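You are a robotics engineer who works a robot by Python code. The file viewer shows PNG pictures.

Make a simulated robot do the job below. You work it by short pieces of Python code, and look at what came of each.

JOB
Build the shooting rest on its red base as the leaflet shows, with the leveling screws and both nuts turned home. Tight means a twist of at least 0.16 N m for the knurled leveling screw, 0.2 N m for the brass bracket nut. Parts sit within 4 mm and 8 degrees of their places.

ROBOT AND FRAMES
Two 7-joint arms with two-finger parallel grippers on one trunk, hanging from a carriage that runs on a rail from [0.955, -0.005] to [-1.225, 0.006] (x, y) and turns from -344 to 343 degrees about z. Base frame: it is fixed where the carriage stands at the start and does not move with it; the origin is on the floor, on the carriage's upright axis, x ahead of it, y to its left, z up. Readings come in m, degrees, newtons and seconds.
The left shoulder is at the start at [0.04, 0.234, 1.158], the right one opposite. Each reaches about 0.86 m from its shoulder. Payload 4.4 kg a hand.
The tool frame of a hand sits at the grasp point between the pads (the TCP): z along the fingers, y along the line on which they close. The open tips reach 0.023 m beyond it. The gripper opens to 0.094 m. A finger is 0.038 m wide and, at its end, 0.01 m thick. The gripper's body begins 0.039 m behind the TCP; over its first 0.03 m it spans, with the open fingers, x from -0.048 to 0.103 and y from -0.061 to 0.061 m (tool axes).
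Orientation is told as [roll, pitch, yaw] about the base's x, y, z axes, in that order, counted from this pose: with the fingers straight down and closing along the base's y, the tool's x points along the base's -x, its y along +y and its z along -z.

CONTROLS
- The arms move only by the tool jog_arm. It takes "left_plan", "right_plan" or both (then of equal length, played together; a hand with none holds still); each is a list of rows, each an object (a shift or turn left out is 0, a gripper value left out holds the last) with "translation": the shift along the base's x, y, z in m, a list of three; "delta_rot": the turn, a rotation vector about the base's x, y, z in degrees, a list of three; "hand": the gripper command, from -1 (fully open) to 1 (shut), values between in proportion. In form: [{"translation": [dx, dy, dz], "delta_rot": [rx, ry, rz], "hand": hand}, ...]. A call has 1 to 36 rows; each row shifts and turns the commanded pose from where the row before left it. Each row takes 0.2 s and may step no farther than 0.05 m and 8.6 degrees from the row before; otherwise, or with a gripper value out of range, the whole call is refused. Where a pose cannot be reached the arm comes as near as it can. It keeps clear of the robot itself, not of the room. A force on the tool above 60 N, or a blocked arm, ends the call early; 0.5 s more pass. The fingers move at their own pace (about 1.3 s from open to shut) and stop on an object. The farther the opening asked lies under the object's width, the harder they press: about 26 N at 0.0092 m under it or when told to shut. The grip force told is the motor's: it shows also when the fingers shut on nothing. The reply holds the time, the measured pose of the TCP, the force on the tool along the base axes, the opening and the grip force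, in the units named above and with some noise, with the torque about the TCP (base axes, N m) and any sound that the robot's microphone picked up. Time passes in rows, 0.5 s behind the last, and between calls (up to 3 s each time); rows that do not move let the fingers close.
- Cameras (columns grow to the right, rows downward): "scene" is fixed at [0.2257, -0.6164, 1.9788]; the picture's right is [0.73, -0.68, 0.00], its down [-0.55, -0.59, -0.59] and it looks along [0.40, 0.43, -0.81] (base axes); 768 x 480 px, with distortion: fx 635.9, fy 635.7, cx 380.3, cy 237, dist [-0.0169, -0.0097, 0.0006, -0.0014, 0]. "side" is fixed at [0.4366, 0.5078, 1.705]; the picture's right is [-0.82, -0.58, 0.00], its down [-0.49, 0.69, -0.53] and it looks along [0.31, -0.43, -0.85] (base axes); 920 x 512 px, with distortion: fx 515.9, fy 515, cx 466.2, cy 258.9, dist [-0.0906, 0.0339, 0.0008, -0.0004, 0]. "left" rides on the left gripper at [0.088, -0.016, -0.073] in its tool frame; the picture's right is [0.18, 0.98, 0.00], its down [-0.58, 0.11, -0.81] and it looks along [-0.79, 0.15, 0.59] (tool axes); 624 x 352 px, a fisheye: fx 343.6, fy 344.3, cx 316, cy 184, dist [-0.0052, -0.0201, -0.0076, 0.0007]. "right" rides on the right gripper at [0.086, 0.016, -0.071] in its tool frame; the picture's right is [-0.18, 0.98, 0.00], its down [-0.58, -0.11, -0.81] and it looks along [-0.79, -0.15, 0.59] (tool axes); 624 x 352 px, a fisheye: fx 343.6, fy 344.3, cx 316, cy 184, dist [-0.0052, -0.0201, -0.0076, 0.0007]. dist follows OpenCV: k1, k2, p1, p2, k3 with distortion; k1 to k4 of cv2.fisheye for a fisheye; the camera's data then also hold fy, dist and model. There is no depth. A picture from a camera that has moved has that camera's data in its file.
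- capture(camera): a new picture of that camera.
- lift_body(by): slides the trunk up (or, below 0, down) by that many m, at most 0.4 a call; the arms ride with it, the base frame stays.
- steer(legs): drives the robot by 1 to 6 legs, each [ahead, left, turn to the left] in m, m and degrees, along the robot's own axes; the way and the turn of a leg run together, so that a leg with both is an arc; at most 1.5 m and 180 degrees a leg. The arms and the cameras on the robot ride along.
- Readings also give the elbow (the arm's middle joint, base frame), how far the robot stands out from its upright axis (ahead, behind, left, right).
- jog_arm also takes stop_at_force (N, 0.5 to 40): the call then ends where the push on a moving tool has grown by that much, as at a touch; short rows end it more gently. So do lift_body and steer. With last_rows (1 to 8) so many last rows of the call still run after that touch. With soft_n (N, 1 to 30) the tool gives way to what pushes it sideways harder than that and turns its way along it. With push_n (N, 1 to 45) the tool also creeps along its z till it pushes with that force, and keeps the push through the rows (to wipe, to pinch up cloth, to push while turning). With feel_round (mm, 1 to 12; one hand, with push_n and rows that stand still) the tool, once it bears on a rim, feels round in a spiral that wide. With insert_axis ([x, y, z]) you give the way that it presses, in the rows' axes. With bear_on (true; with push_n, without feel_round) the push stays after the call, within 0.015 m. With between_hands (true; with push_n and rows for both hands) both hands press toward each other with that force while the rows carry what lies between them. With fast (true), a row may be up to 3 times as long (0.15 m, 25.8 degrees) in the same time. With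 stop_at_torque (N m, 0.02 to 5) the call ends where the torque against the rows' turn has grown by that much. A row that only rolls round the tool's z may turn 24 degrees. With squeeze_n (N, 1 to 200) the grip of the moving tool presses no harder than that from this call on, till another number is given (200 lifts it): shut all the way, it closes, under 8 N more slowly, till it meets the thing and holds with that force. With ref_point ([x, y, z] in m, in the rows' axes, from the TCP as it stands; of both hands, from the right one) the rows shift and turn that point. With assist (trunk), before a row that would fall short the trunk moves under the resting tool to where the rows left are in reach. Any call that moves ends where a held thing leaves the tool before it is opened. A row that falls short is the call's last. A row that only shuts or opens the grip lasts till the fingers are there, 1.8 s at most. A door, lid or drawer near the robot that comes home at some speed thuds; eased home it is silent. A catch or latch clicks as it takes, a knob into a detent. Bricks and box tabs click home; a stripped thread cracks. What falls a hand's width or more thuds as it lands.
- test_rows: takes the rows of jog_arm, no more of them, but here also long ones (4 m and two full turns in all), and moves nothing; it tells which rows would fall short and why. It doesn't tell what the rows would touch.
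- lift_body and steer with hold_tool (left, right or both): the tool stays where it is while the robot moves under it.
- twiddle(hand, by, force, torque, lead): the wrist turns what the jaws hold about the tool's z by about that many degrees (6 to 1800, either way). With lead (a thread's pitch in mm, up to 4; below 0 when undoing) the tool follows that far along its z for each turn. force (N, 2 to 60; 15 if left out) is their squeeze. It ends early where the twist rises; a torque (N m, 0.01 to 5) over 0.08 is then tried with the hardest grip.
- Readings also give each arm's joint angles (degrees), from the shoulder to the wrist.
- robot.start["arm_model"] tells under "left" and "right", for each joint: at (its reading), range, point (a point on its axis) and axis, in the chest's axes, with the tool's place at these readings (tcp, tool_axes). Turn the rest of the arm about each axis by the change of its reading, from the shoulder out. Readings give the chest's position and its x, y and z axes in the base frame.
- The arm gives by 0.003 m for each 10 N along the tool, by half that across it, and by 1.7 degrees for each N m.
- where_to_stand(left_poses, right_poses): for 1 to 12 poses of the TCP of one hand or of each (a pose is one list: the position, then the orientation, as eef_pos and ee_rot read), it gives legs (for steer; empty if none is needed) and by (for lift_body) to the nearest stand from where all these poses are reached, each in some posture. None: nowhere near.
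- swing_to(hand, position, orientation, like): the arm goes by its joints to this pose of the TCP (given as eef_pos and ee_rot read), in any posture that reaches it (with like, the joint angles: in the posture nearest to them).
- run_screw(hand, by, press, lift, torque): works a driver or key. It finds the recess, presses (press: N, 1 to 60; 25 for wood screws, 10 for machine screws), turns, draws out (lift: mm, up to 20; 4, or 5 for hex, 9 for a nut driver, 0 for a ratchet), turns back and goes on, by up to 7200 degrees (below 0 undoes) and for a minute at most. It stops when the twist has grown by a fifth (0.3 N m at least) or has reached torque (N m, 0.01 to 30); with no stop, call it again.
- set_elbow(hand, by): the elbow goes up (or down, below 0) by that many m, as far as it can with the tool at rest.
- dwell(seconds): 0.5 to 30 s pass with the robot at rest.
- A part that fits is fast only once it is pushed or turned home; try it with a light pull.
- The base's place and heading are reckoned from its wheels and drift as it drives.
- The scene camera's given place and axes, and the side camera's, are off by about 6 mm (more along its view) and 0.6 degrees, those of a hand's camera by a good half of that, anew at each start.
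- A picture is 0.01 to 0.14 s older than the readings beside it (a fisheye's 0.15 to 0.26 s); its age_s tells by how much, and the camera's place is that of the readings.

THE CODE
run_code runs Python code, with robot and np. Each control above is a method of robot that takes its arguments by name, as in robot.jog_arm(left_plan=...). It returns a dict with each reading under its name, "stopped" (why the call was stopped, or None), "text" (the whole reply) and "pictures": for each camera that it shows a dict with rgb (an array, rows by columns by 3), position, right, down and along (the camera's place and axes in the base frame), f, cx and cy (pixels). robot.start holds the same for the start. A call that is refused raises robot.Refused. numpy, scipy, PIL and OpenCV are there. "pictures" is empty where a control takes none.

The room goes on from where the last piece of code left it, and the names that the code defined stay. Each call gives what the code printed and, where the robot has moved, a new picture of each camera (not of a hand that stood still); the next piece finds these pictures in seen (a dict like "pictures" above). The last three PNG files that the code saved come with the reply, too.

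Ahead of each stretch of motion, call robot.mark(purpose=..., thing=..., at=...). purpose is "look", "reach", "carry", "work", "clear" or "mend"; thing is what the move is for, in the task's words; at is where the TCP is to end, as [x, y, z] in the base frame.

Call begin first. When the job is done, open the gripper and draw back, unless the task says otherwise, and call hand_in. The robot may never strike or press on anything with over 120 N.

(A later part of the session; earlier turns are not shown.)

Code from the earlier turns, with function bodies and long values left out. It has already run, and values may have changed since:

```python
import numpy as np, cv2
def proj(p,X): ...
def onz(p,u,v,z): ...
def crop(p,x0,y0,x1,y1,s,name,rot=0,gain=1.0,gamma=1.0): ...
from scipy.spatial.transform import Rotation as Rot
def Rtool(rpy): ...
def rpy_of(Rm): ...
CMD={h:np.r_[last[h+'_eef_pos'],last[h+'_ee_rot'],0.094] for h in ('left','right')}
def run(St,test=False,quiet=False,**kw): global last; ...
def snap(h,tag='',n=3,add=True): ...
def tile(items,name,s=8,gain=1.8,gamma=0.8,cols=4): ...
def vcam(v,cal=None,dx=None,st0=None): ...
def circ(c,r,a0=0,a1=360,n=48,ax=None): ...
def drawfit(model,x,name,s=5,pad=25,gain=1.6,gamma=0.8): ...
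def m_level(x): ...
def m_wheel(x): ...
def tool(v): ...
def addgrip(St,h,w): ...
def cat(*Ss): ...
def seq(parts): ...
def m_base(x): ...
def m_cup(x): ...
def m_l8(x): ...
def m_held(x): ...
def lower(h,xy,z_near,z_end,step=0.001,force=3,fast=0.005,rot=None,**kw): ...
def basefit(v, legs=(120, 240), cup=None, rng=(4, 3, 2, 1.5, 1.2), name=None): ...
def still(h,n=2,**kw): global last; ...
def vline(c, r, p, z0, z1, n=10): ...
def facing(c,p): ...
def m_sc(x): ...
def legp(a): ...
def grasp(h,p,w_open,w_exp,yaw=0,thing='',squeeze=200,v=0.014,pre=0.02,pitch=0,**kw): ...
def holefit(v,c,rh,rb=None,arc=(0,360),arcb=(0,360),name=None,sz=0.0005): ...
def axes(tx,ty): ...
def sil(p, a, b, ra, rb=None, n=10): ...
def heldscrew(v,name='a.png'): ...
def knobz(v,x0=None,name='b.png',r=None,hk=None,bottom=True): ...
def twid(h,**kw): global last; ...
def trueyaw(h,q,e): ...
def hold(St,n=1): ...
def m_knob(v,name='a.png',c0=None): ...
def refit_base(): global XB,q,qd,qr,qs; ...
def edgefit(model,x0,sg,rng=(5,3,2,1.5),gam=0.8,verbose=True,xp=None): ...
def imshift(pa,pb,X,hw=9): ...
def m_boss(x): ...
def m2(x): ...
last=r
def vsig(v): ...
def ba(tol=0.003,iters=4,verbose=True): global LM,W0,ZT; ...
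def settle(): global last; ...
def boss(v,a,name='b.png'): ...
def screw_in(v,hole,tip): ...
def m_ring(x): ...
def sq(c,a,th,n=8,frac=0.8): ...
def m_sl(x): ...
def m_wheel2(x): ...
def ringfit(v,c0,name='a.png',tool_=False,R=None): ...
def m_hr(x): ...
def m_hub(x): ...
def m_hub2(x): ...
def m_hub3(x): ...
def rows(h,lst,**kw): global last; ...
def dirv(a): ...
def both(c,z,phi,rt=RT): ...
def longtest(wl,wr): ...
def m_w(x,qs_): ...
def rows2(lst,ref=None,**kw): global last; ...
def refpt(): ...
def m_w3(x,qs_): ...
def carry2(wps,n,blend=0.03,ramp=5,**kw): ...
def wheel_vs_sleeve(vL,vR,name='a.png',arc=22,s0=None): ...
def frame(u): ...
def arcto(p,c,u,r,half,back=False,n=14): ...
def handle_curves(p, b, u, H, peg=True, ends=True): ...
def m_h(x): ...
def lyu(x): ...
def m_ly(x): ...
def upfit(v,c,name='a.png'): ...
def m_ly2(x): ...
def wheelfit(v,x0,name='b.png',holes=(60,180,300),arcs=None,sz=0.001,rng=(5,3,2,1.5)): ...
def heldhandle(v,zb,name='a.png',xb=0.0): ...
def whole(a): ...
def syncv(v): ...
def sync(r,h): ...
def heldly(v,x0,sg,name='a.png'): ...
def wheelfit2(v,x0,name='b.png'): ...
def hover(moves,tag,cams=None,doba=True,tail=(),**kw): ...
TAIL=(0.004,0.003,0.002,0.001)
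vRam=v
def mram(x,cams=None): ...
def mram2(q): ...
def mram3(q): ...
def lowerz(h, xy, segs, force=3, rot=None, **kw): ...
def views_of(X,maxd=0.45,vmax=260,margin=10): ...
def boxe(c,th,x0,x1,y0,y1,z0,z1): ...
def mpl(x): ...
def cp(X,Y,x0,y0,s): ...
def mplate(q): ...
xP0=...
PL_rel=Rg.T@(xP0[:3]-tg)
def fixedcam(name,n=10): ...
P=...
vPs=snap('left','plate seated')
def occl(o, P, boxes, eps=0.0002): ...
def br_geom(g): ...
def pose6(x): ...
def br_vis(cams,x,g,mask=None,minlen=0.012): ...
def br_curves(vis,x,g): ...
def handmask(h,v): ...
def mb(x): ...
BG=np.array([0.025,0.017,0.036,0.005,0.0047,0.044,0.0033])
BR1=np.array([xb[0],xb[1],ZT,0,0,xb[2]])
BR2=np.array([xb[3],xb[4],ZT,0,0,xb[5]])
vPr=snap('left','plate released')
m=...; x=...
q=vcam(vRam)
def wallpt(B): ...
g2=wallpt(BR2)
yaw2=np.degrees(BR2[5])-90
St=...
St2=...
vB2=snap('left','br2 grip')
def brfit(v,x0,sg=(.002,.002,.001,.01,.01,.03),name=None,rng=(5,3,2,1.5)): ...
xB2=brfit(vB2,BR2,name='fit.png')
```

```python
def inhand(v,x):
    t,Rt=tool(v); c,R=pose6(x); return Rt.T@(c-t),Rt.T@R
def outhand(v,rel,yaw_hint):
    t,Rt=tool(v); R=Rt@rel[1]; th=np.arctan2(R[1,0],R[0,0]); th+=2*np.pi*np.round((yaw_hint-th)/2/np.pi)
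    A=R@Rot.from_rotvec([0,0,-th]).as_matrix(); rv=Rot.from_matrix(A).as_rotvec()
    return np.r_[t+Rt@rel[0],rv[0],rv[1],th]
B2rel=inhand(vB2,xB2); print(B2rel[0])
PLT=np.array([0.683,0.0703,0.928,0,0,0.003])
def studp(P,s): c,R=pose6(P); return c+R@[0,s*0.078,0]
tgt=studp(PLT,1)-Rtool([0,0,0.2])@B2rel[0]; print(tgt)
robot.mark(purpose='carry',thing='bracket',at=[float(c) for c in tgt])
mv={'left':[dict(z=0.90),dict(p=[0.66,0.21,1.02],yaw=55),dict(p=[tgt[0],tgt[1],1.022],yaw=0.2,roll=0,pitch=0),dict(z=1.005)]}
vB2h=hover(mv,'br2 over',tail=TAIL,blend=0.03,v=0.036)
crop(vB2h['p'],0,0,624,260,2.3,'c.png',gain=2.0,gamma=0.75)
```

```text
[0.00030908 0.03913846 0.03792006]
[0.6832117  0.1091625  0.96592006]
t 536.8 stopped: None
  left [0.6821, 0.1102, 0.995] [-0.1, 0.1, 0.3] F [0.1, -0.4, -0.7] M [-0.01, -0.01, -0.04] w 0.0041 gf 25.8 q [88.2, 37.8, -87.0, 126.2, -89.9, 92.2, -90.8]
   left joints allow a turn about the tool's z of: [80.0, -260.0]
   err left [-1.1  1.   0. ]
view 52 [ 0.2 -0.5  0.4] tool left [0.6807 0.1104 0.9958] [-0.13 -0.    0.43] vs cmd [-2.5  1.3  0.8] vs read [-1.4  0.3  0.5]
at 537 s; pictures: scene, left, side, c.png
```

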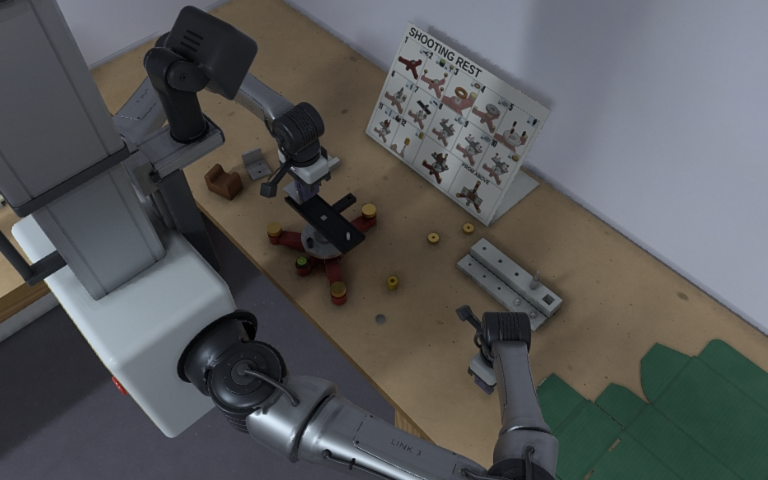

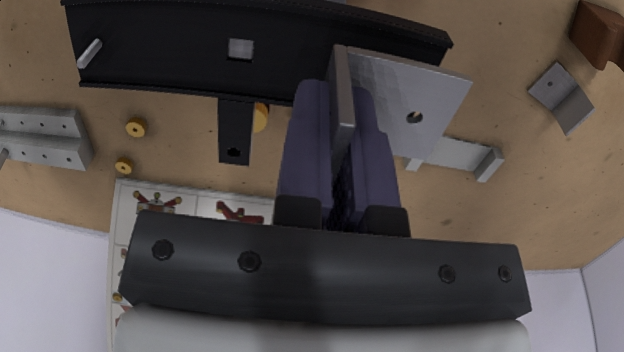

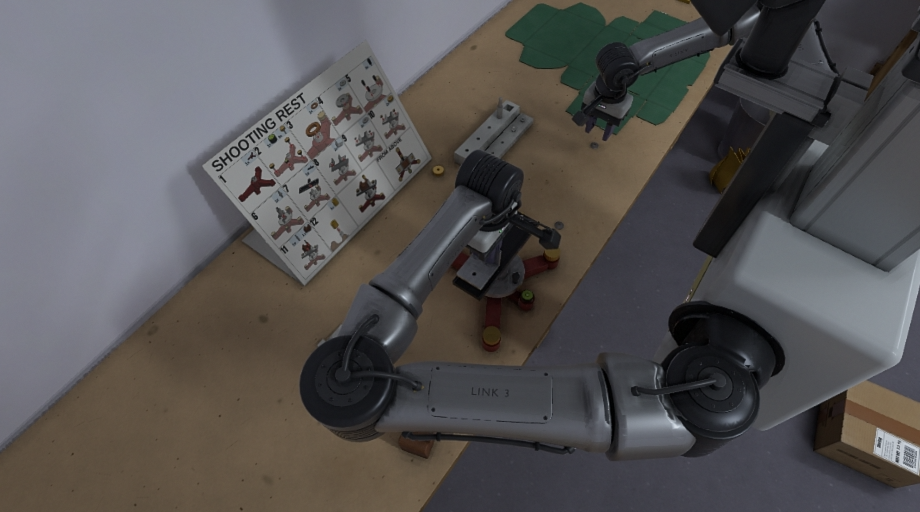

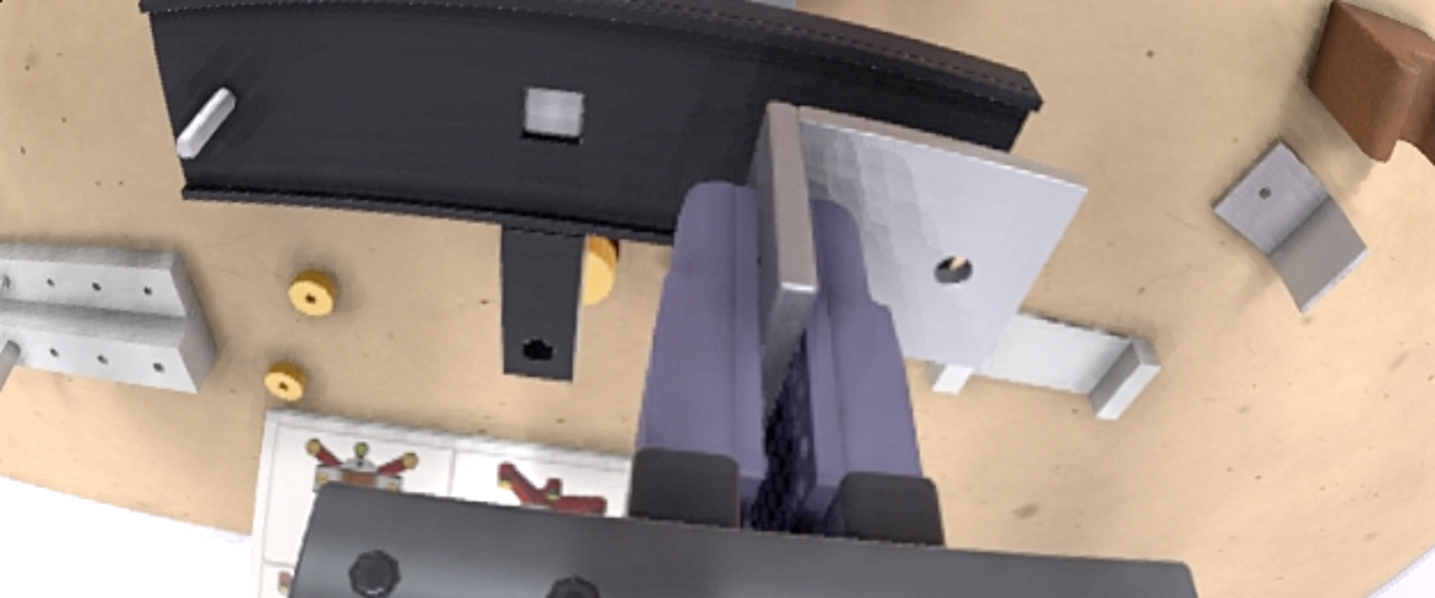

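```python
PG=np.array([0.0287,0.097,0.008,0.0038,0.003,0.078,0.020,0.0713,0.0825]) # hw,hl,t,dzr,railw,studY,studH,pinX,armEnd
def pl_geom(g):
    hw,hl,t,dz,rw,sy,sh,px,ae=g; E=[]
    for s in (-1,1):
        E+=[([s*hw,-hl,dz],[s*hw,-0.012,dz]),([s*hw,0.012,dz],[s*hw,hl,dz]),([s*hw,-hl,-t],[s*hw,-0.012,-t]),([s*hw,0.012,-t],[s*hw,hl,-t])]
        E+=[([-hw+rw,s*hl,0],[hw-rw,s*hl,0]),([-hw,s*hl,-t],[hw,s*hl,-t]),([hw,s*0.01,dz],[ae,s*0.01,dz])]
    E+=[([ae,-0.01,dz],[ae,0.01,dz])]
    B=[([-hw,-hl,-t],[hw,hl,0]),([-hw,-hl,0],[-hw+rw,hl,dz]),([hw-rw,-hl,0],[hw,hl,dz]),([hw,-0.01,dz-0.018],[ae,0.01,dz])]
    return E,B
def boxmask(x,boxes):
    c,R=pose6(x); return lambda q,P: ~occl(R.T@(q['position']-c),(P-c)@R,boxes,eps=-0.001)
def allm(*ms): return lambda q,P: np.all([m(q,P) for m in ms],0)
def pl_vis(q,x,g,mask,studs=(-1,1)):
    c,R=pose6(x); E,B=pl_geom(g); o=R.T@(q['position']-c); out=[]
    def inimg(P):
        uv=np.atleast_2d(proj(q,P)); return (uv[:,0]>3)&(uv[:,1]>3)&(uv[:,0]<q['rgb'].shape[1]-4)&(uv[:,1]<q['rgb'].shape[0]-4)
    for k,(a,b) in enumerate(E):
        a=np.array(a);b=np.array(b); s=np.linspace(0.06,0.94,max(8,int(np.linalg.norm(b-a)/0.003))); P=a+(b-a)*s[:,None]
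        Pw=P@R.T+c; ok=~occl(o,P,B)&inimg(Pw)&mask(q,Pw)
        # silhouette edges only: one side must look past the plate
        u=(b-a)/np.linalg.norm(b-a); n=np.cross(u,P-o); n/=np.linalg.norm(n,axis=1)[:,None]
        far=lambda Q: o+(Q-o)*3
        ok&=occl(o,far(P+0.0008*n),B,eps=0)!=occl(o,far(P-0.0008*n),B,eps=0)
        if ok.sum()>=4: out.append((k,s[ok]))
    for s in studs:
        Pw=np.array([[0,s*g[5],z] for z in (0.002,0.01,g[6])])@R.T+c
        if inimg(Pw).all() and mask(q,Pw).all(): out.append(('stud',s))
    Pw=np.array([[g[7],0,g[3]]])@R.T+c
    if inimg(Pw).all() and mask(q,Pw).all(): out.append(('pin',0))
    return out
def pl_curves(q,vis,x,g):
    c,R=pose6(x); E,B=pl_geom(g); o=[]; u=R[:,2]
    for k,s in vis:
        if k=='stud':
            b=c+R@[0,s*g[5],0]; o+=sil(q,b+0.002*u,b+(g[6]-0.002)*u,0.003); o.append(arcto(q,b+g[6]*u,u,0.0028,50,back=True,n=7)); o.append(arcto(q,b,u,0.003,50,n=7))
        elif k=='pin': o.append((q,circ([g[7],0,g[3]],0.0043,n=24)@R.T+c))
        else: a,b=np.array(E[k][0]),np.array(E[k][1]); o.append((q,(a+(b-a)*s[:,None])@R.T+c))
    return o
xB=brfit(vB2h,outhand(vB2h,B2rel,np.pi/2),sg=(.001,.001,.0005,.005,.005,.02),rng=(2,1.5),name='b.png'); print('pred',outhand(vB2h,B2rel,np.pi/2).round(4))
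q=vcam(vB2h); mk=allm(handmask('left',vB2h),boxmask(xB,br_geom(BG)[1]))
vis=pl_vis(q,PLT,PG,mk)
m=lambda x: pl_curves(q,vis,x[:6],x[6:])
xq=edgefit(m,np.r_[PLT,PG],[.002,.002,.001,.01,.01,.02,.0002,.001,.0003,.0003,.0001,.0004,.001,.0003,.001],rng=(4,3,2,1.5))
drawfit(m,xq,'fit.png',s=3.2,pad=10,gain=2.4,gamma=0.7)
print('stud',studp(xq[:6],1).round(4),'hole',xB[:3].round(4),'yaw plate',np.degrees(xq[5]).round(2),'bracket',(np.degrees(xB[5])-90).round(2),'tilts',np.degrees(xq[3:5]).round(2),np.degrees(xB[3:5]).round(2))
```

```text
fit [ 0.6798  0.1496  0.9577  0.0006 -0.0064  1.583 ] +- [0.15 0.12 0.2  2.38 4.04 2.41] medres 0.34 n 97
pred [ 0.6801  0.1495  0.9578 -0.0008 -0.0075  1.5778]
fit [ 0.6832  0.0698  0.9278  0.0026 -0.0004 -0.0002  0.0289  0.0974  0.0082  0.0038  0.003   0.0778  0.0202  0.0714  0.0829] +- [0.29 0.2  0.5  3.34 4.44 2.83 0.13 0.37 0.29 0.26 0.1  0.26 0.34 0.24 0.35] medres 0.16 n 150
stud [0.6832 0.1478 0.928 ] hole [0.6798 0.1496 0.9577] yaw plate -0.01 bracket 0.7 tilts [ 0.15 -0.02] [ 0.03 -0.37]
at 537 s; pictures: b.png, fit.png
```

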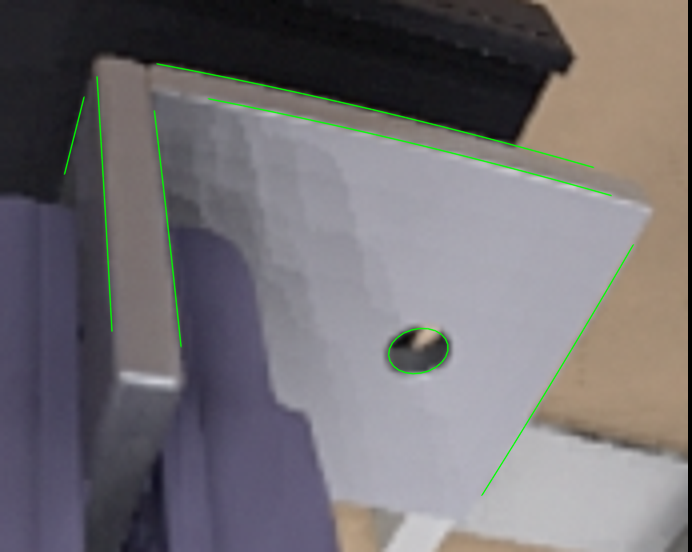

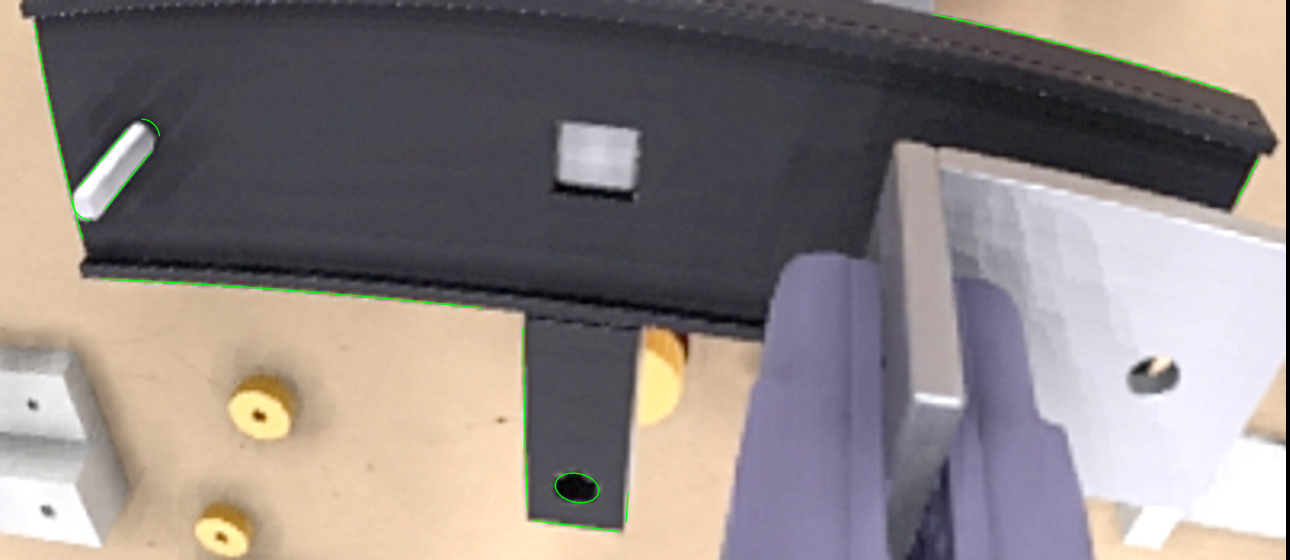

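```python
PG=xq[6:].copy(); PG[5]=0.078; PLT=xq[:6].copy()
def aim(rel,cw,Rw):
    Rt=Rw@rel[1].T; return cw-Rt@rel[0],rpy_of(Rt)
xm=(xB+outhand(vB2h,B2rel,np.pi/2))/2; B2rel=inhand(vB2h,xm)
tg,rp=aim(B2rel,studp(PLT,1),Rot.from_rotvec([0,0,PLT[5]+np.pi/2]).as_matrix()); print(tg.round(4),rp.round(2),CMD['left'].round(4))
r=lowerz('left',tg[:2],[(0.9885,0.0013),(0.983,0.001),(0.972,0.0025),(0.963,0.0012)],force=3.5,rot=rp)
settle(); print(last['left_contact_force'],last['left_moment'],last['left_eef_pos'])
vB2t=snap('left','br2 down'); ba(0.003,iters=2,verbose=False); ba(0.002,iters=3,verbose=False); syncv(vB2t)
crop(vB2t['p'],280,10,520,190,5,'c.png',gain=2.0,gamma=0.75)
```

```text
[0.6838 0.1087 0.9661] [-0.12  0.39 -0.12] [ 0.6807  0.1104  0.9958 -0.1288 -0.003   0.4343  0.    ]
t 542.9 stopped: stopped in row 25 (left hand): the force on the tool changed by as much as was asked; the commanded pose now lies on the row's line, as far along as the tool got
  left [0.6846, 0.1078, 0.9649] [-0.2, 0.1, -0.1] F [-0.4, 0.3, 0.9] M [0.01, 0.04, -0.02] w 0.0041 gf 26.3 q [85.2, 37.6, -89.0, 125.5, -94.1, 90.5, -91.8]
   left joints allow a turn about the tool's z of: [80.0, -260.0] | stopped in row 25 (left hand): the force on the tool changed by as much as was asked; the commanded pose now lies on the row's line, as far along as the tool got
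   err left [ 0.8 -0.9  1.9]
   synced left
[-0.6, 0.0, 0.2] [-0.03, 0.02, -0.01] [0.6847, 0.1079, 0.9649]
tool left [0.6836 0.1089 0.9661] [-0.17  0.05 -0.06] vs cmd [-1.   1.1  1.2] vs read [-1.1  1.   1.2]
at 543 s; pictures: scene, left, side, c.png
```

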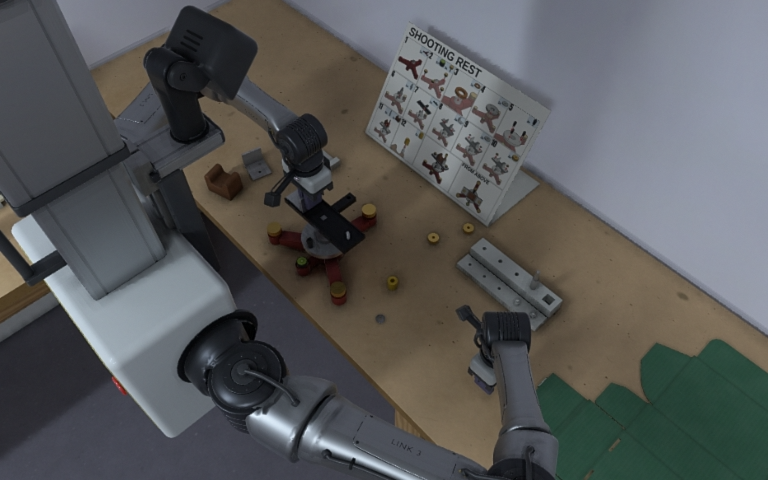

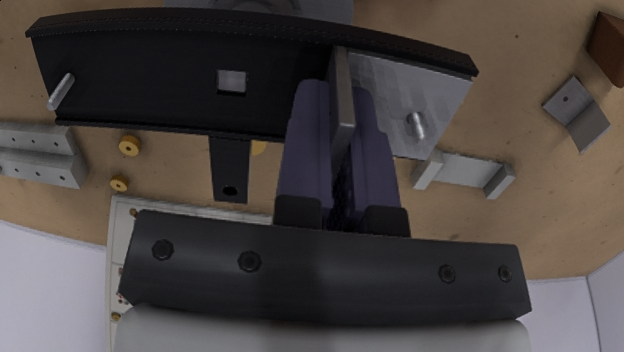

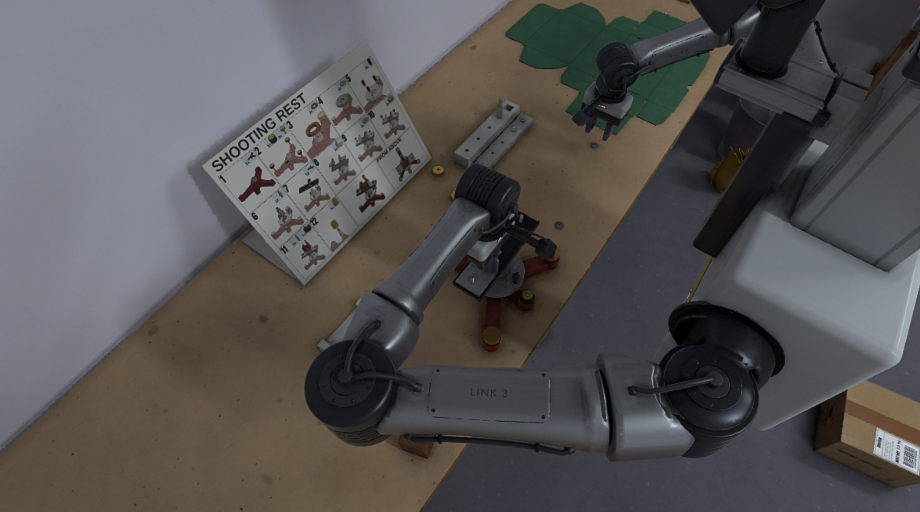

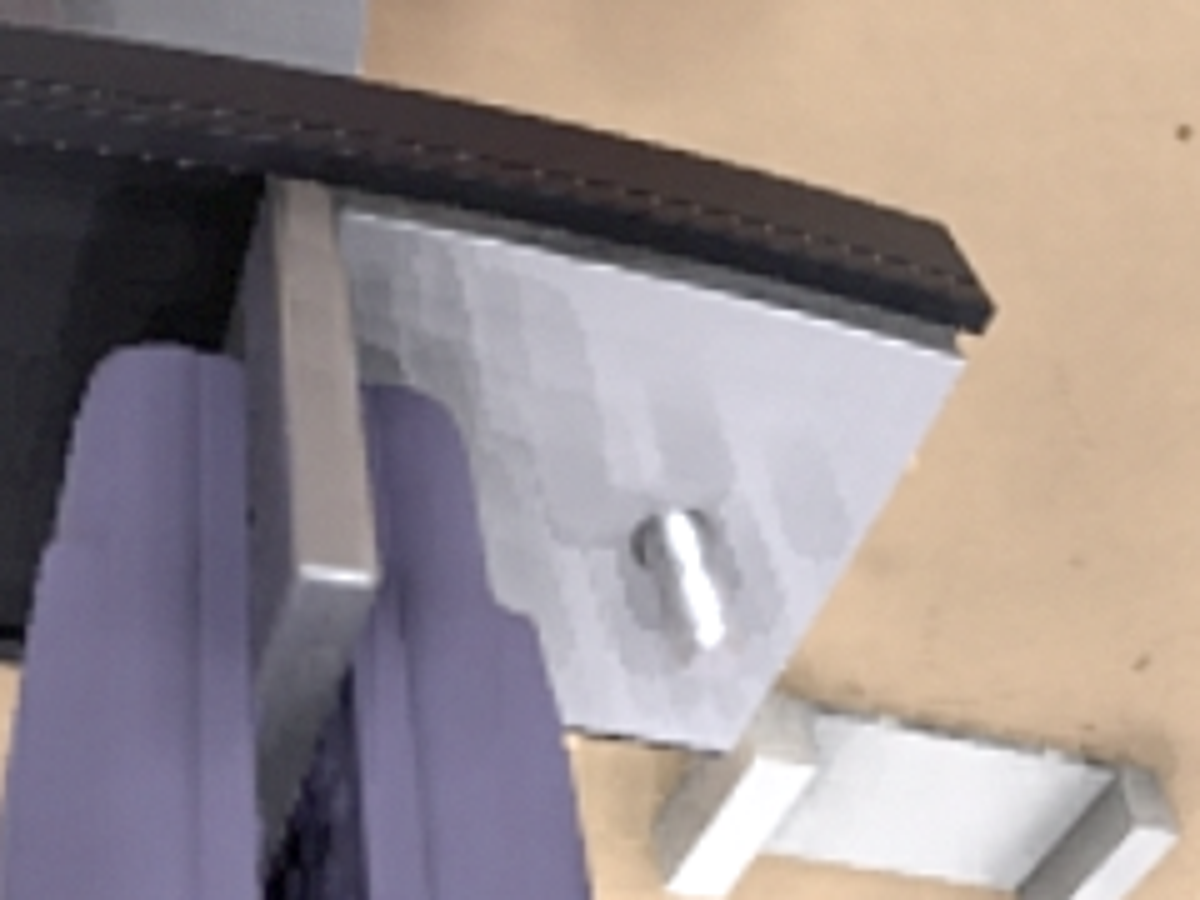

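```python
g1=wallpt(BR1); yaw1=np.degrees(BR1[5])+90-360; print(g1,yaw1)
robot.mark(purpose='clear',thing='bracket',at=[0.6836,0.1089,1.015])
St=seq([('grip','left',0.02),({'left':[dict(z=1.02,w=0.024),dict(p=[0.695,0.22,1.015]),dict(p=[g1[0],g1[1],0.91],yaw=yaw1,roll=0,pitch=0),dict(z=0.872)]},dict(blend=0.025)),({'left':[dict(z=0.837)]},dict(v=0.014)),('grip','left',0.0)])
run(St,test=True)
robot.mark(purpose='reach',thing='bracket',at=[float(g1[0]),float(g1[1]),0.837])
r=run(St); settle()
vB1=snap('left','br1 grip'); ba(0.003,iters=2,verbose=False); ba(0.002,iters=3,verbose=False); syncv(vB1)
xB1=brfit(vB1,BR1,name='fit.png'); B1rel=inhand(vB1,xB1); print(B1rel[0])
```

```text
[0.72366368 0.407339  ] -14.011981690498033
19 rows every row is in reach
t 548.8 stopped: None
  left [0.7261, 0.4076, 0.837] [0.0, 0.4, -14.4] F [-0.2, -0.2, -0.6] M [0.04, -0.01, -0.01] w 0.0041 gf 26.2 q [68.4, 71.6, -90.1, 107.9, -103.0, 73.0, -155.7]
   left joints allow a turn about the tool's z of: [10.0, -330.0]
   err left [2.4 0.3 0. ]
tool left [0.7249 0.4077 0.8376] [ -0.04   0.36 -14.4 ] vs cmd [1.2 0.4 0.6] vs read [-1.2  0.1  0.6]
fit [ 0.7153  0.3709  0.7985 -0.0082  0.0009  4.4602] +- [0.14 0.09 0.19 2.93 3.08 2.59] medres 0.35 n 102
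[-0.00012292 -0.03805481  0.03919407]
at 549 s; pictures: scene, left, side, fit.png
```

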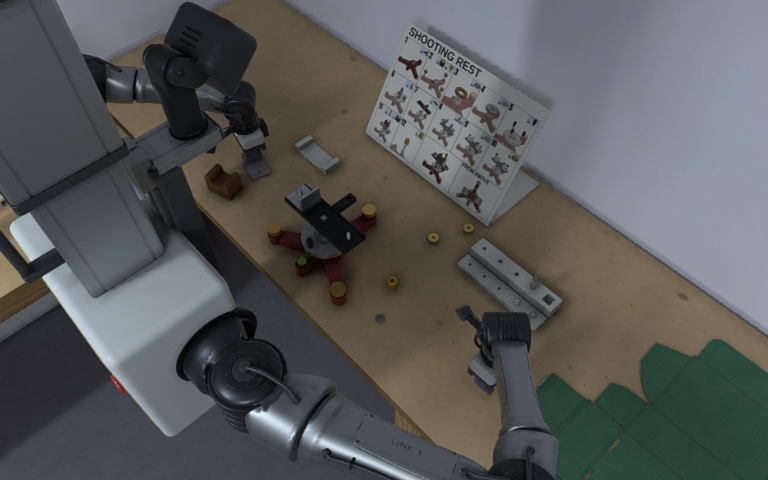

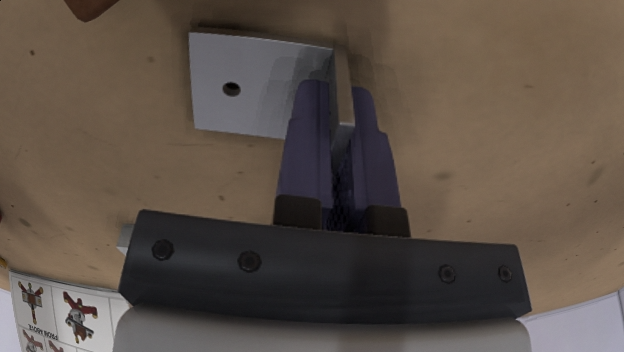

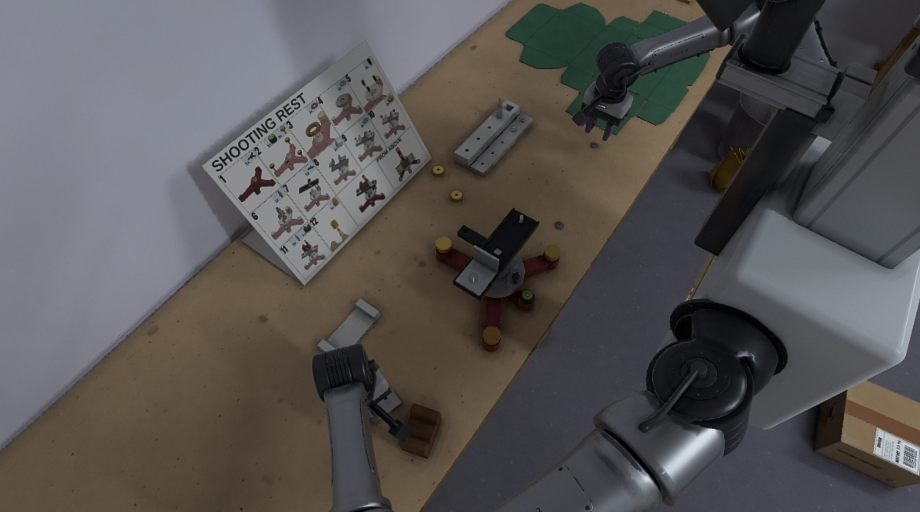

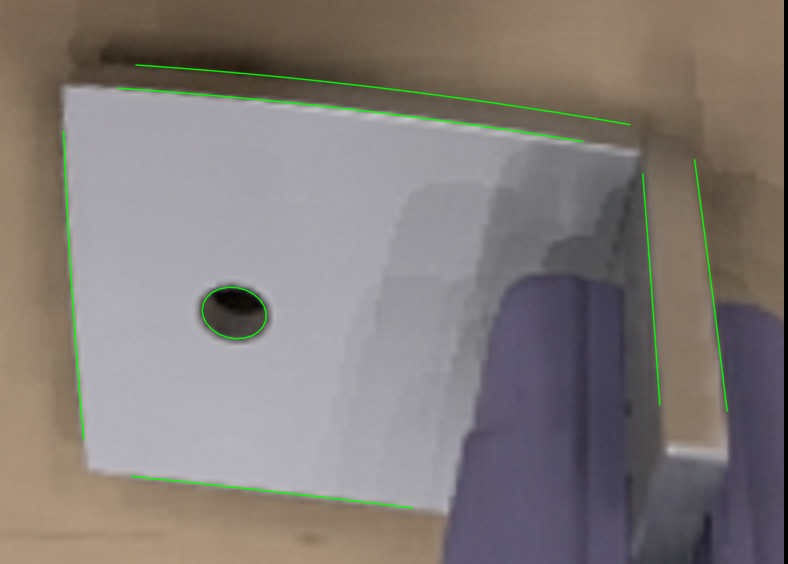

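```python
tg,rp=aim(B1rel,studp(PLT,-1),Rot.from_rotvec([0,0,PLT[5]-np.pi/2]).as_matrix()); print(tg.round(4),rp.round(2))
robot.mark(purpose='carry',thing='bracket',at=[float(c) for c in tg])
mv={'left':[dict(z=0.90),dict(p=[0.70,0.26,1.035],yaw=-5),dict(p=[tg[0],tg[1],1.035],yaw=rp[2],roll=0,pitch=0),dict(z=1.006)]}
vB1h=hover(mv,'br1 over',tail=TAIL,blend=0.025,v=0.036)
xB=brfit(vB1h,outhand(vB1h,B1rel,-np.pi/2),sg=(.001,.001,.0005,.005,.005,.02),rng=(2,1.5)); print('pred',outhand(vB1h,B1rel,-np.pi/2).round(4))
BRL=np.r_[studp(PLT,1),0,0,np.pi/2]
q=vcam(vB1h); mk=allm(handmask('left',vB1h),boxmask(xB,br_geom(BG)[1]),boxmask(BRL,br_geom(BG)[1]))
vis=pl_vis(q,PLT,PG,mk,studs=())
visb=br_vis([q],xB,BG,handmask('left',vB1h))
m=lambda x: pl_curves(q,vis,x[:6],PG)
xq=edgefit(m,PLT,[.002,.002,.0005,.004,.004,.02],rng=(4,3,2,1.5))
drawfit(lambda x: m(x)+br_curves(visb,xB,BG),xq,'fit.png',s=3.2,pad=10,gain=2.4,gamma=0.7)
print('stud',studp(xq[:6],-1).round(4),'hole',xB[:3].round(4),'yaw plate',np.degrees(xq[5]).round(2),'bracket',(np.degrees(xB[5])+90).round(2),'tilts',np.degrees(xq[3:5]).round(2),np.degrees(xB[3:5]).round(2))
```

```text
[0.6833 0.0296 0.9671] [0.43 0.43 0.04]
t 553.5 stopped: None
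  left [0.6839, 0.0307, 0.9945] [0.0, -0.2, 0.3] F [0.1, 1.5, -0.3] M [0.01, 0.02, 0.0] w 0.0041 gf 26.0 q [85.9, 24.3, -85.4, 119.5, -92.0, 94.4, -84.4]
   left joints allow a turn about the tool's z of: [80.0, -260.0]
   err left [ 0.6  1.1 -1.5]
view 55 [0.3 0.4 0.7] tool left [0.6819 0.0296 0.9952] [ 0.03 -0.27  0.26] vs cmd [-1.4  0.  -0.8] vs read [-1.9 -1.   0.6]
fit [ 0.6823 -0.0084  0.9562 -0.003  -0.012  -1.5684] +- [0.12 0.05 0.15 2.29 2.76 2.17] medres 0.35 n 104
pred [ 0.6824 -0.0084  0.956  -0.007  -0.0122 -1.5672]
fit [ 0.6828  0.0699  0.9279  0.0032 -0.0009  0.0022] +- [0.15 1.98 0.3  3.64 3.76 2.  ] medres 0.12 n 44
stud [ 0.683  -0.0081  0.9277] hole [ 0.6823 -0.0084  0.9562] yaw plate 0.13 bracket 0.14 tilts [ 0.18 -0.05] [-0.17 -0.69]
at 554 s; pictures: scene, left, side, fit.png
```

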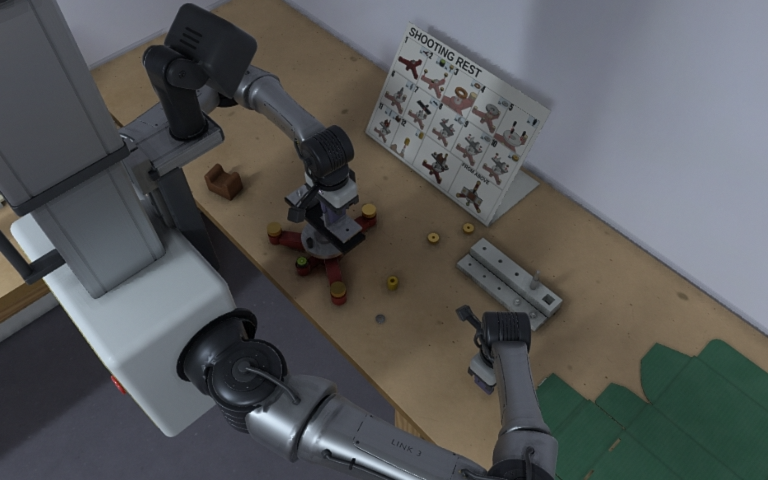

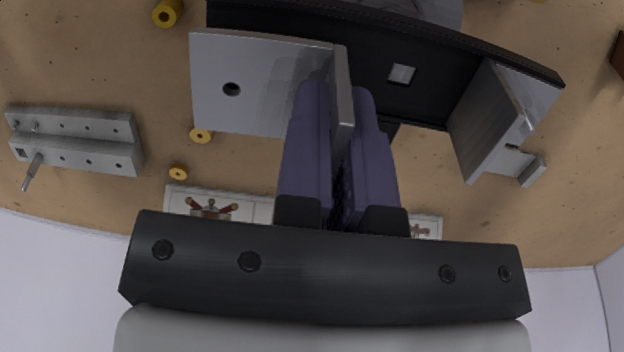

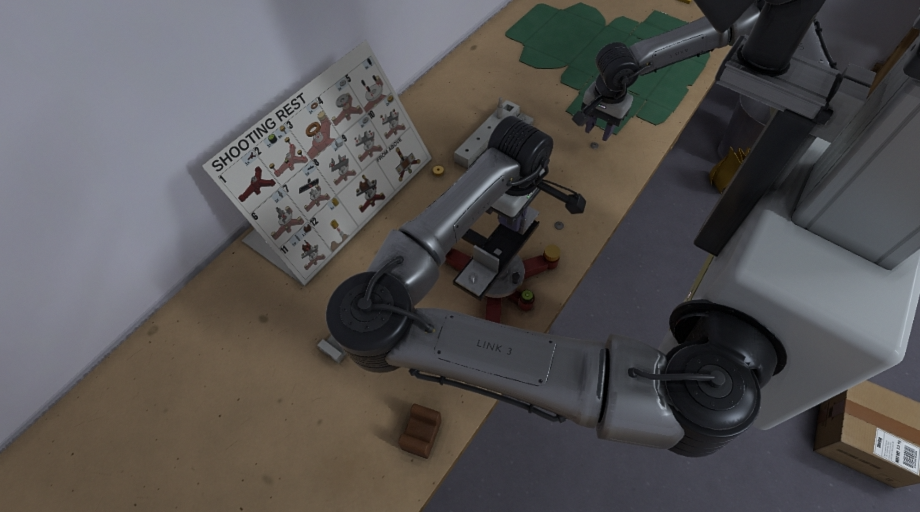

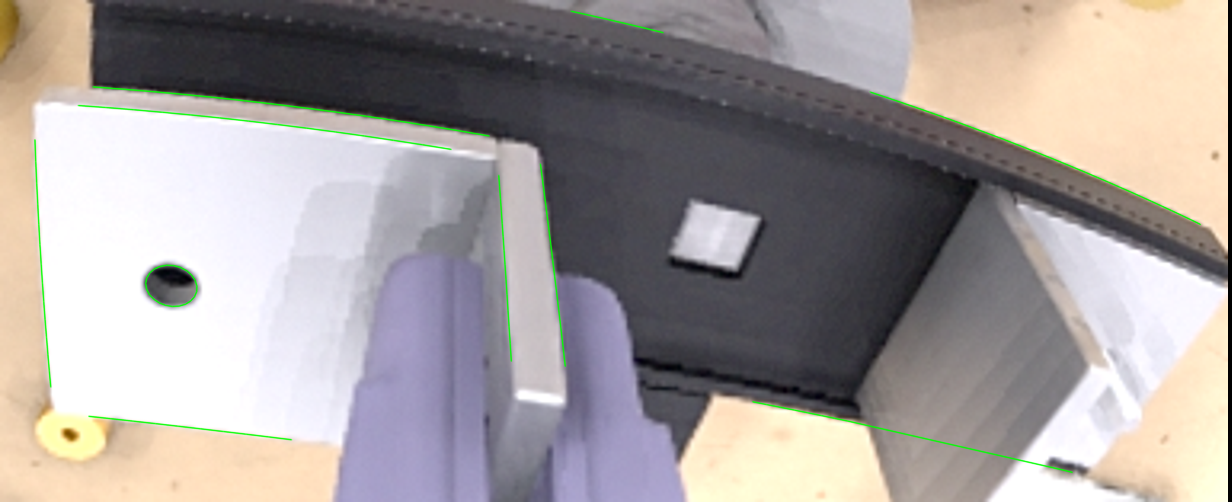

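```python
def tenfit(v):
    q=vcam(v)
    m=lambda x: [(q,s) for s in sq([x[0],x[1],0.9262],0.0058,0,n=10,frac=0.7)[:2]+sq([x[0],x[1],0.9262],0.0058,0,n=10,frac=0.7)[3:]]
    return edgefit(m,[0.683,0.0698],[.002,.002],rng=(2,1.5,1.2))
a=tenfit(vB2h); b=tenfit(vB2t); c=tenfit(vB1h)
q=vcam(vB1h)
e=edgefit(lambda x:[(q,np.linspace([0.683-0.024,x[0],0.9279],[0.683-0.016,x[0],0.9279],10))],[0.0698-0.0974],[.002],rng=(3,2,1.5)); print(e+0.0974)
```

```text
fit [0.6833 0.0699] +- [0.12 0.08] medres 0.18 n 30
fit [0.6833 0.0698] +- [0.11 0.07] medres 0.22 n 30
fit [0.6832 0.0702] +- [0.14 0.09] medres 0.17 n 30
fit [-0.0273] +- [0.1] medres 0.13 n 9
[0.07013609]
at 554 s; pictures: none, as the robot has not moved
```

```python
xq2=xq.copy(); xq2[0]=0.6829; xq2[1]=0.0701; xq2[5]=0.0015
B1rel=inhand(vB1h,xB)
tg,rp=aim(B1rel,studp(xq2,-1),Rot.from_rotvec([0,0,xq2[5]-np.pi/2]).as_matrix()); print(tg.round(4),rp.round(2),CMD['left'].round(4))
r=lowerz('left',tg[:2],[(0.9895,0.0012),(0.984,0.001),(0.973,0.0025),(0.964,0.0012)],force=3.5,rot=rp)
settle(); print(last['left_contact_force'],last['left_moment'],last['left_eef_pos'])
vB1t=snap('left','br1 down'); ba(0.003,iters=2,verbose=False); ba(0.002,iters=3,verbose=False); syncv(vB1t)
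crop(vB1t['p'],160,0,400,180,5,'c.png',gain=2.0,gamma=0.75)
```

```text
[0.6831 0.03   0.9668] [0.21 0.42 0.21] [ 0.6819  0.0296  0.9952  0.0279 -0.2707  0.2627  0.    ]
t 558.8 stopped: stopped in row 21 (left hand): the force on the tool changed by as much as was asked; the commanded pose now lies on the row's line, as far along as the tool got
  left [0.6841, 0.0297, 0.9705] [0.4, 0.9, 0.2] F [0.3, -0.9, -1.0] M [0.01, 0.02, -0.02] w 0.0041 gf 25.9 q [83.6, 24.2, -87.2, 118.5, -94.2, 93.2, -85.3]
   left joints allow a turn about the tool's z of: [80.0, -260.0] | stopped in row 21 (left hand): the force on the tool changed by as much as was asked; the commanded pose now lies on the row's line, as far along as the tool got
   err left [ 1.  -0.3  6.5]
   synced left
[0.4, 0.0, -0.6] [-0.01, 0.04, 0.01] [0.684, 0.0296, 0.9706]
tool left [0.6835 0.0296 0.9701] [0.42 0.86 0.23] vs cmd [-0.6 -0.1 -0.4] vs read [-0.5 -0.  -0.5]
at 559 s; pictures: scene, left, side, c.png
```

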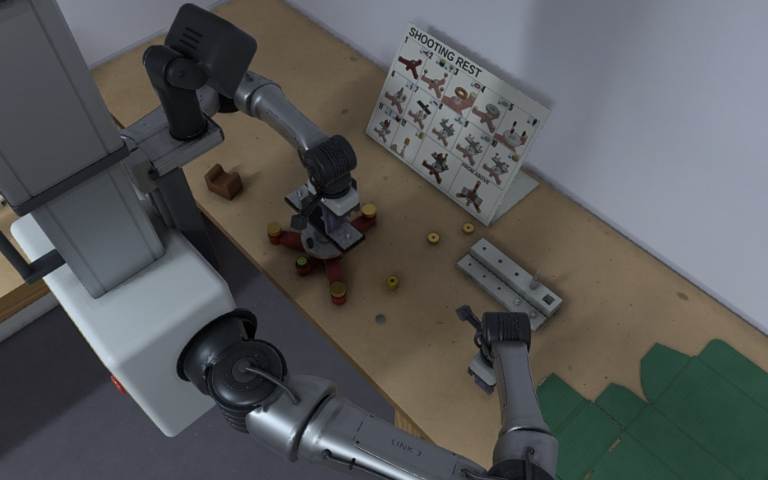

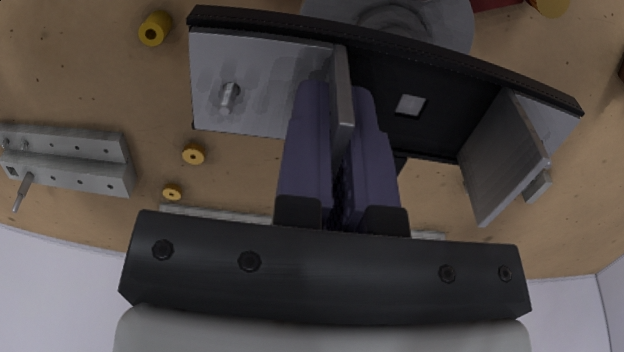

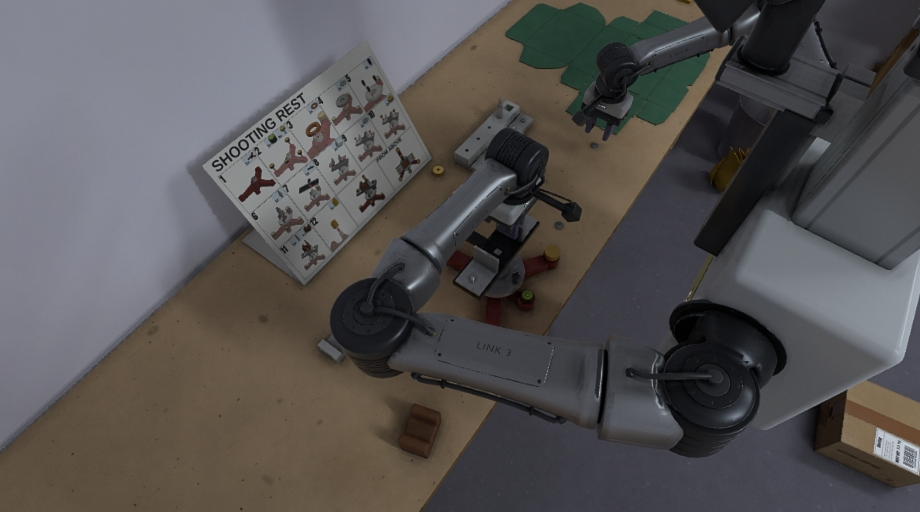

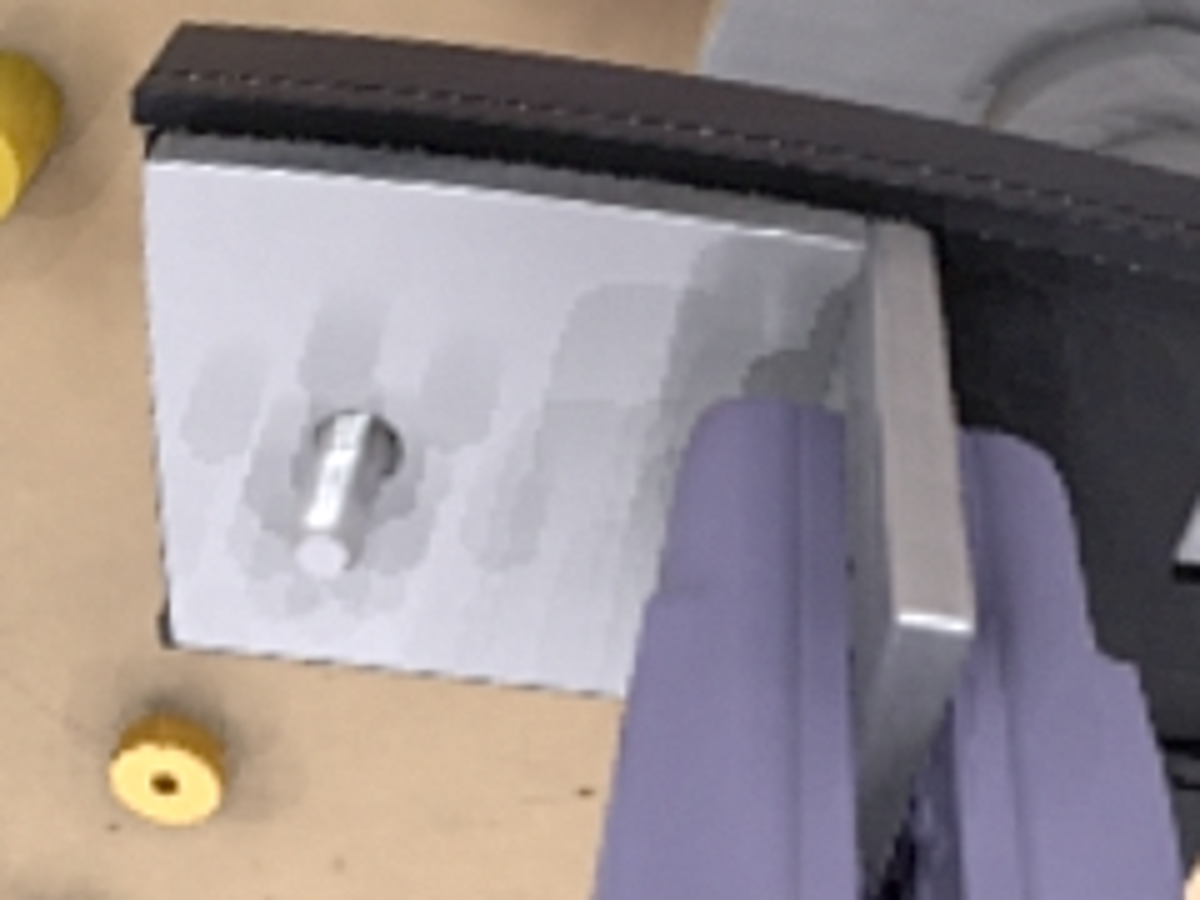

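```python
def both(v,rel,yh,other=None,name='fit.png'):
    xB=brfit(v,outhand(v,rel,yh),sg=(.001,.001,.0005,.005,.005,.02),rng=(2,1.5))
    q=vcam(v); ms=[handmask(v['cam'],v),boxmask(xB,br_geom(BG)[1])]
    if other is not None: ms.append(boxmask(other,br_geom(BG)[1]))
    vis=pl_vis(q,PLT,PG,allm(*ms),studs=())
    xq=edgefit(lambda x: pl_curves(q,vis,x[:6],PG),PLT,[.002,.0004,.0003,.004,.004,.02],rng=(3,2,1.5))
    c,R=pose6(xq); cb,Rb=pose6(xB)
    for nm,p in (('hole',[0,0,0]),('foot end',[0.017,0,0]),('wall end',[-0.041,0,0])): print(nm,((R.T@(cb+Rb@p-c))*1e3).round(2))
    print('pred',(R.T@(outhand(v,rel,yh)[:3]-c)*1e3).round(2),'yaw',np.degrees(xq[5]).round(2),np.degrees(xB[5]).round(2))
    return xB,xq
both(vB2t,B2rel,np.pi/2); print()
xB,xq=both(vB1t,B1rel,-np.pi/2,BRL)
```

```text
fit [ 0.6834  0.148   0.928  -0.0005 -0.009   1.5696] +- [0.15 0.12 0.21 2.43 4.   2.52] medres 0.45 n 92
fit [ 0.6826  0.0698  0.9286 -0.0175 -0.0049  0.0055] +- [0.08 0.08 0.15 1.8  1.52 1.06] medres 0.16 n 160
hole [ 1.3  78.21  0.68]
foot end [ 1.41 95.21  0.97]
wall end [ 1.03 37.22 -0.01]
pred [ 0.99 78.15  0.76] yaw 0.31 89.93

fit [ 0.6832 -0.008   0.9306  0.0052  0.0107 -1.5669] +- [0.12 0.05 0.17 2.33 2.89 2.32] medres 0.36 n 102
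fit [ 0.6832  0.0698  0.928   0.0034 -0.0022 -0.0011] +- [0.12 0.4  0.23 3.86 3.52 1.85] medres 0.13 n 64
hole [  0.15 -77.82   2.9 ]
foot end [  0.23 -94.82   2.86]
wall end [ -0.06 -36.82   2.97]
pred [  0.06 -77.95   3.11] yaw -0.06 -89.78
at 559 s; pictures: none, as the robot has not moved
```

```python
pl=[dict(translation=[0.0004,0,-0.0003],delta_rot=[0,-0.15,-0.15]),dict(translation=[0.0003,0,-0.0003],delta_rot=[0,-0.15,-0.15]),dict(translation=[0.0001,0,-0.0005])]+[[0,0,-0.001]]*6
r=rows('left',pl,stop_at_force=6)
settle(); print(last['left_contact_force'],last['left_moment'],last['left_eef_pos'])
vB1u=snap('left','br1 down2'); ba(0.003,iters=2,verbose=False); ba(0.002,iters=3,verbose=False); syncv(vB1u)
xB,xq=both(vB1u,B1rel,-np.pi/2,BRL)
crop(vB1u['p'],160,0,400,180,4,'c.png',gain=2.0,gamma=0.75)
```

```text
t 561.3 stopped: stopped in row 8 (left hand): the force on the tool changed by as much as was asked; the commanded pose now lies on the row's line, as far along as the tool got
  left [0.6856, 0.0299, 0.967] [0.0, 0.5, -0.3] F [0.6, 0.0, 0.4] M [-0.04, -0.01, 0.0] w 0.0041 gf 25.9 q [83.3, 24.4, -87.3, 118.6, -94.9, 92.8, -85.9]
   left joints allow a turn about the tool's z of: [80.0, -260.0] | stopped in row 8 (left hand): the force on the tool changed by as much as was asked; the commanded pose now lies on the row's line, as far along as the tool got
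[-0.5, -0.4, 0.0] [-0.01, -0.01, 0.0] [0.6856, 0.0299, 0.9671]
tool left [0.6842 0.0294 0.9676] [ 0.05  0.38 -0.25] vs cmd [-1.4 -0.5  0.6] vs read [-1.4 -0.5  0.5]
fit [ 0.6839 -0.0085  0.9286 -0.0002 -0.0038 -1.5748] +- [0.12 0.05 0.16 2.37 2.78 2.35] medres 0.34 n 102
fit [ 0.6828  0.0698  0.928   0.0034 -0.0022  0.0033] +- [0.12 0.4  0.23 3.84 3.5  1.89] medres 0.12 n 64
hole [  0.9  -78.27   0.86]
foot end [  0.78 -95.27   0.92]
wall end [  1.2  -37.27   0.7 ]
pred [  0.75 -78.36   0.88] yaw 0.19 -90.23
at 562 s; pictures: scene, side, c.png
```

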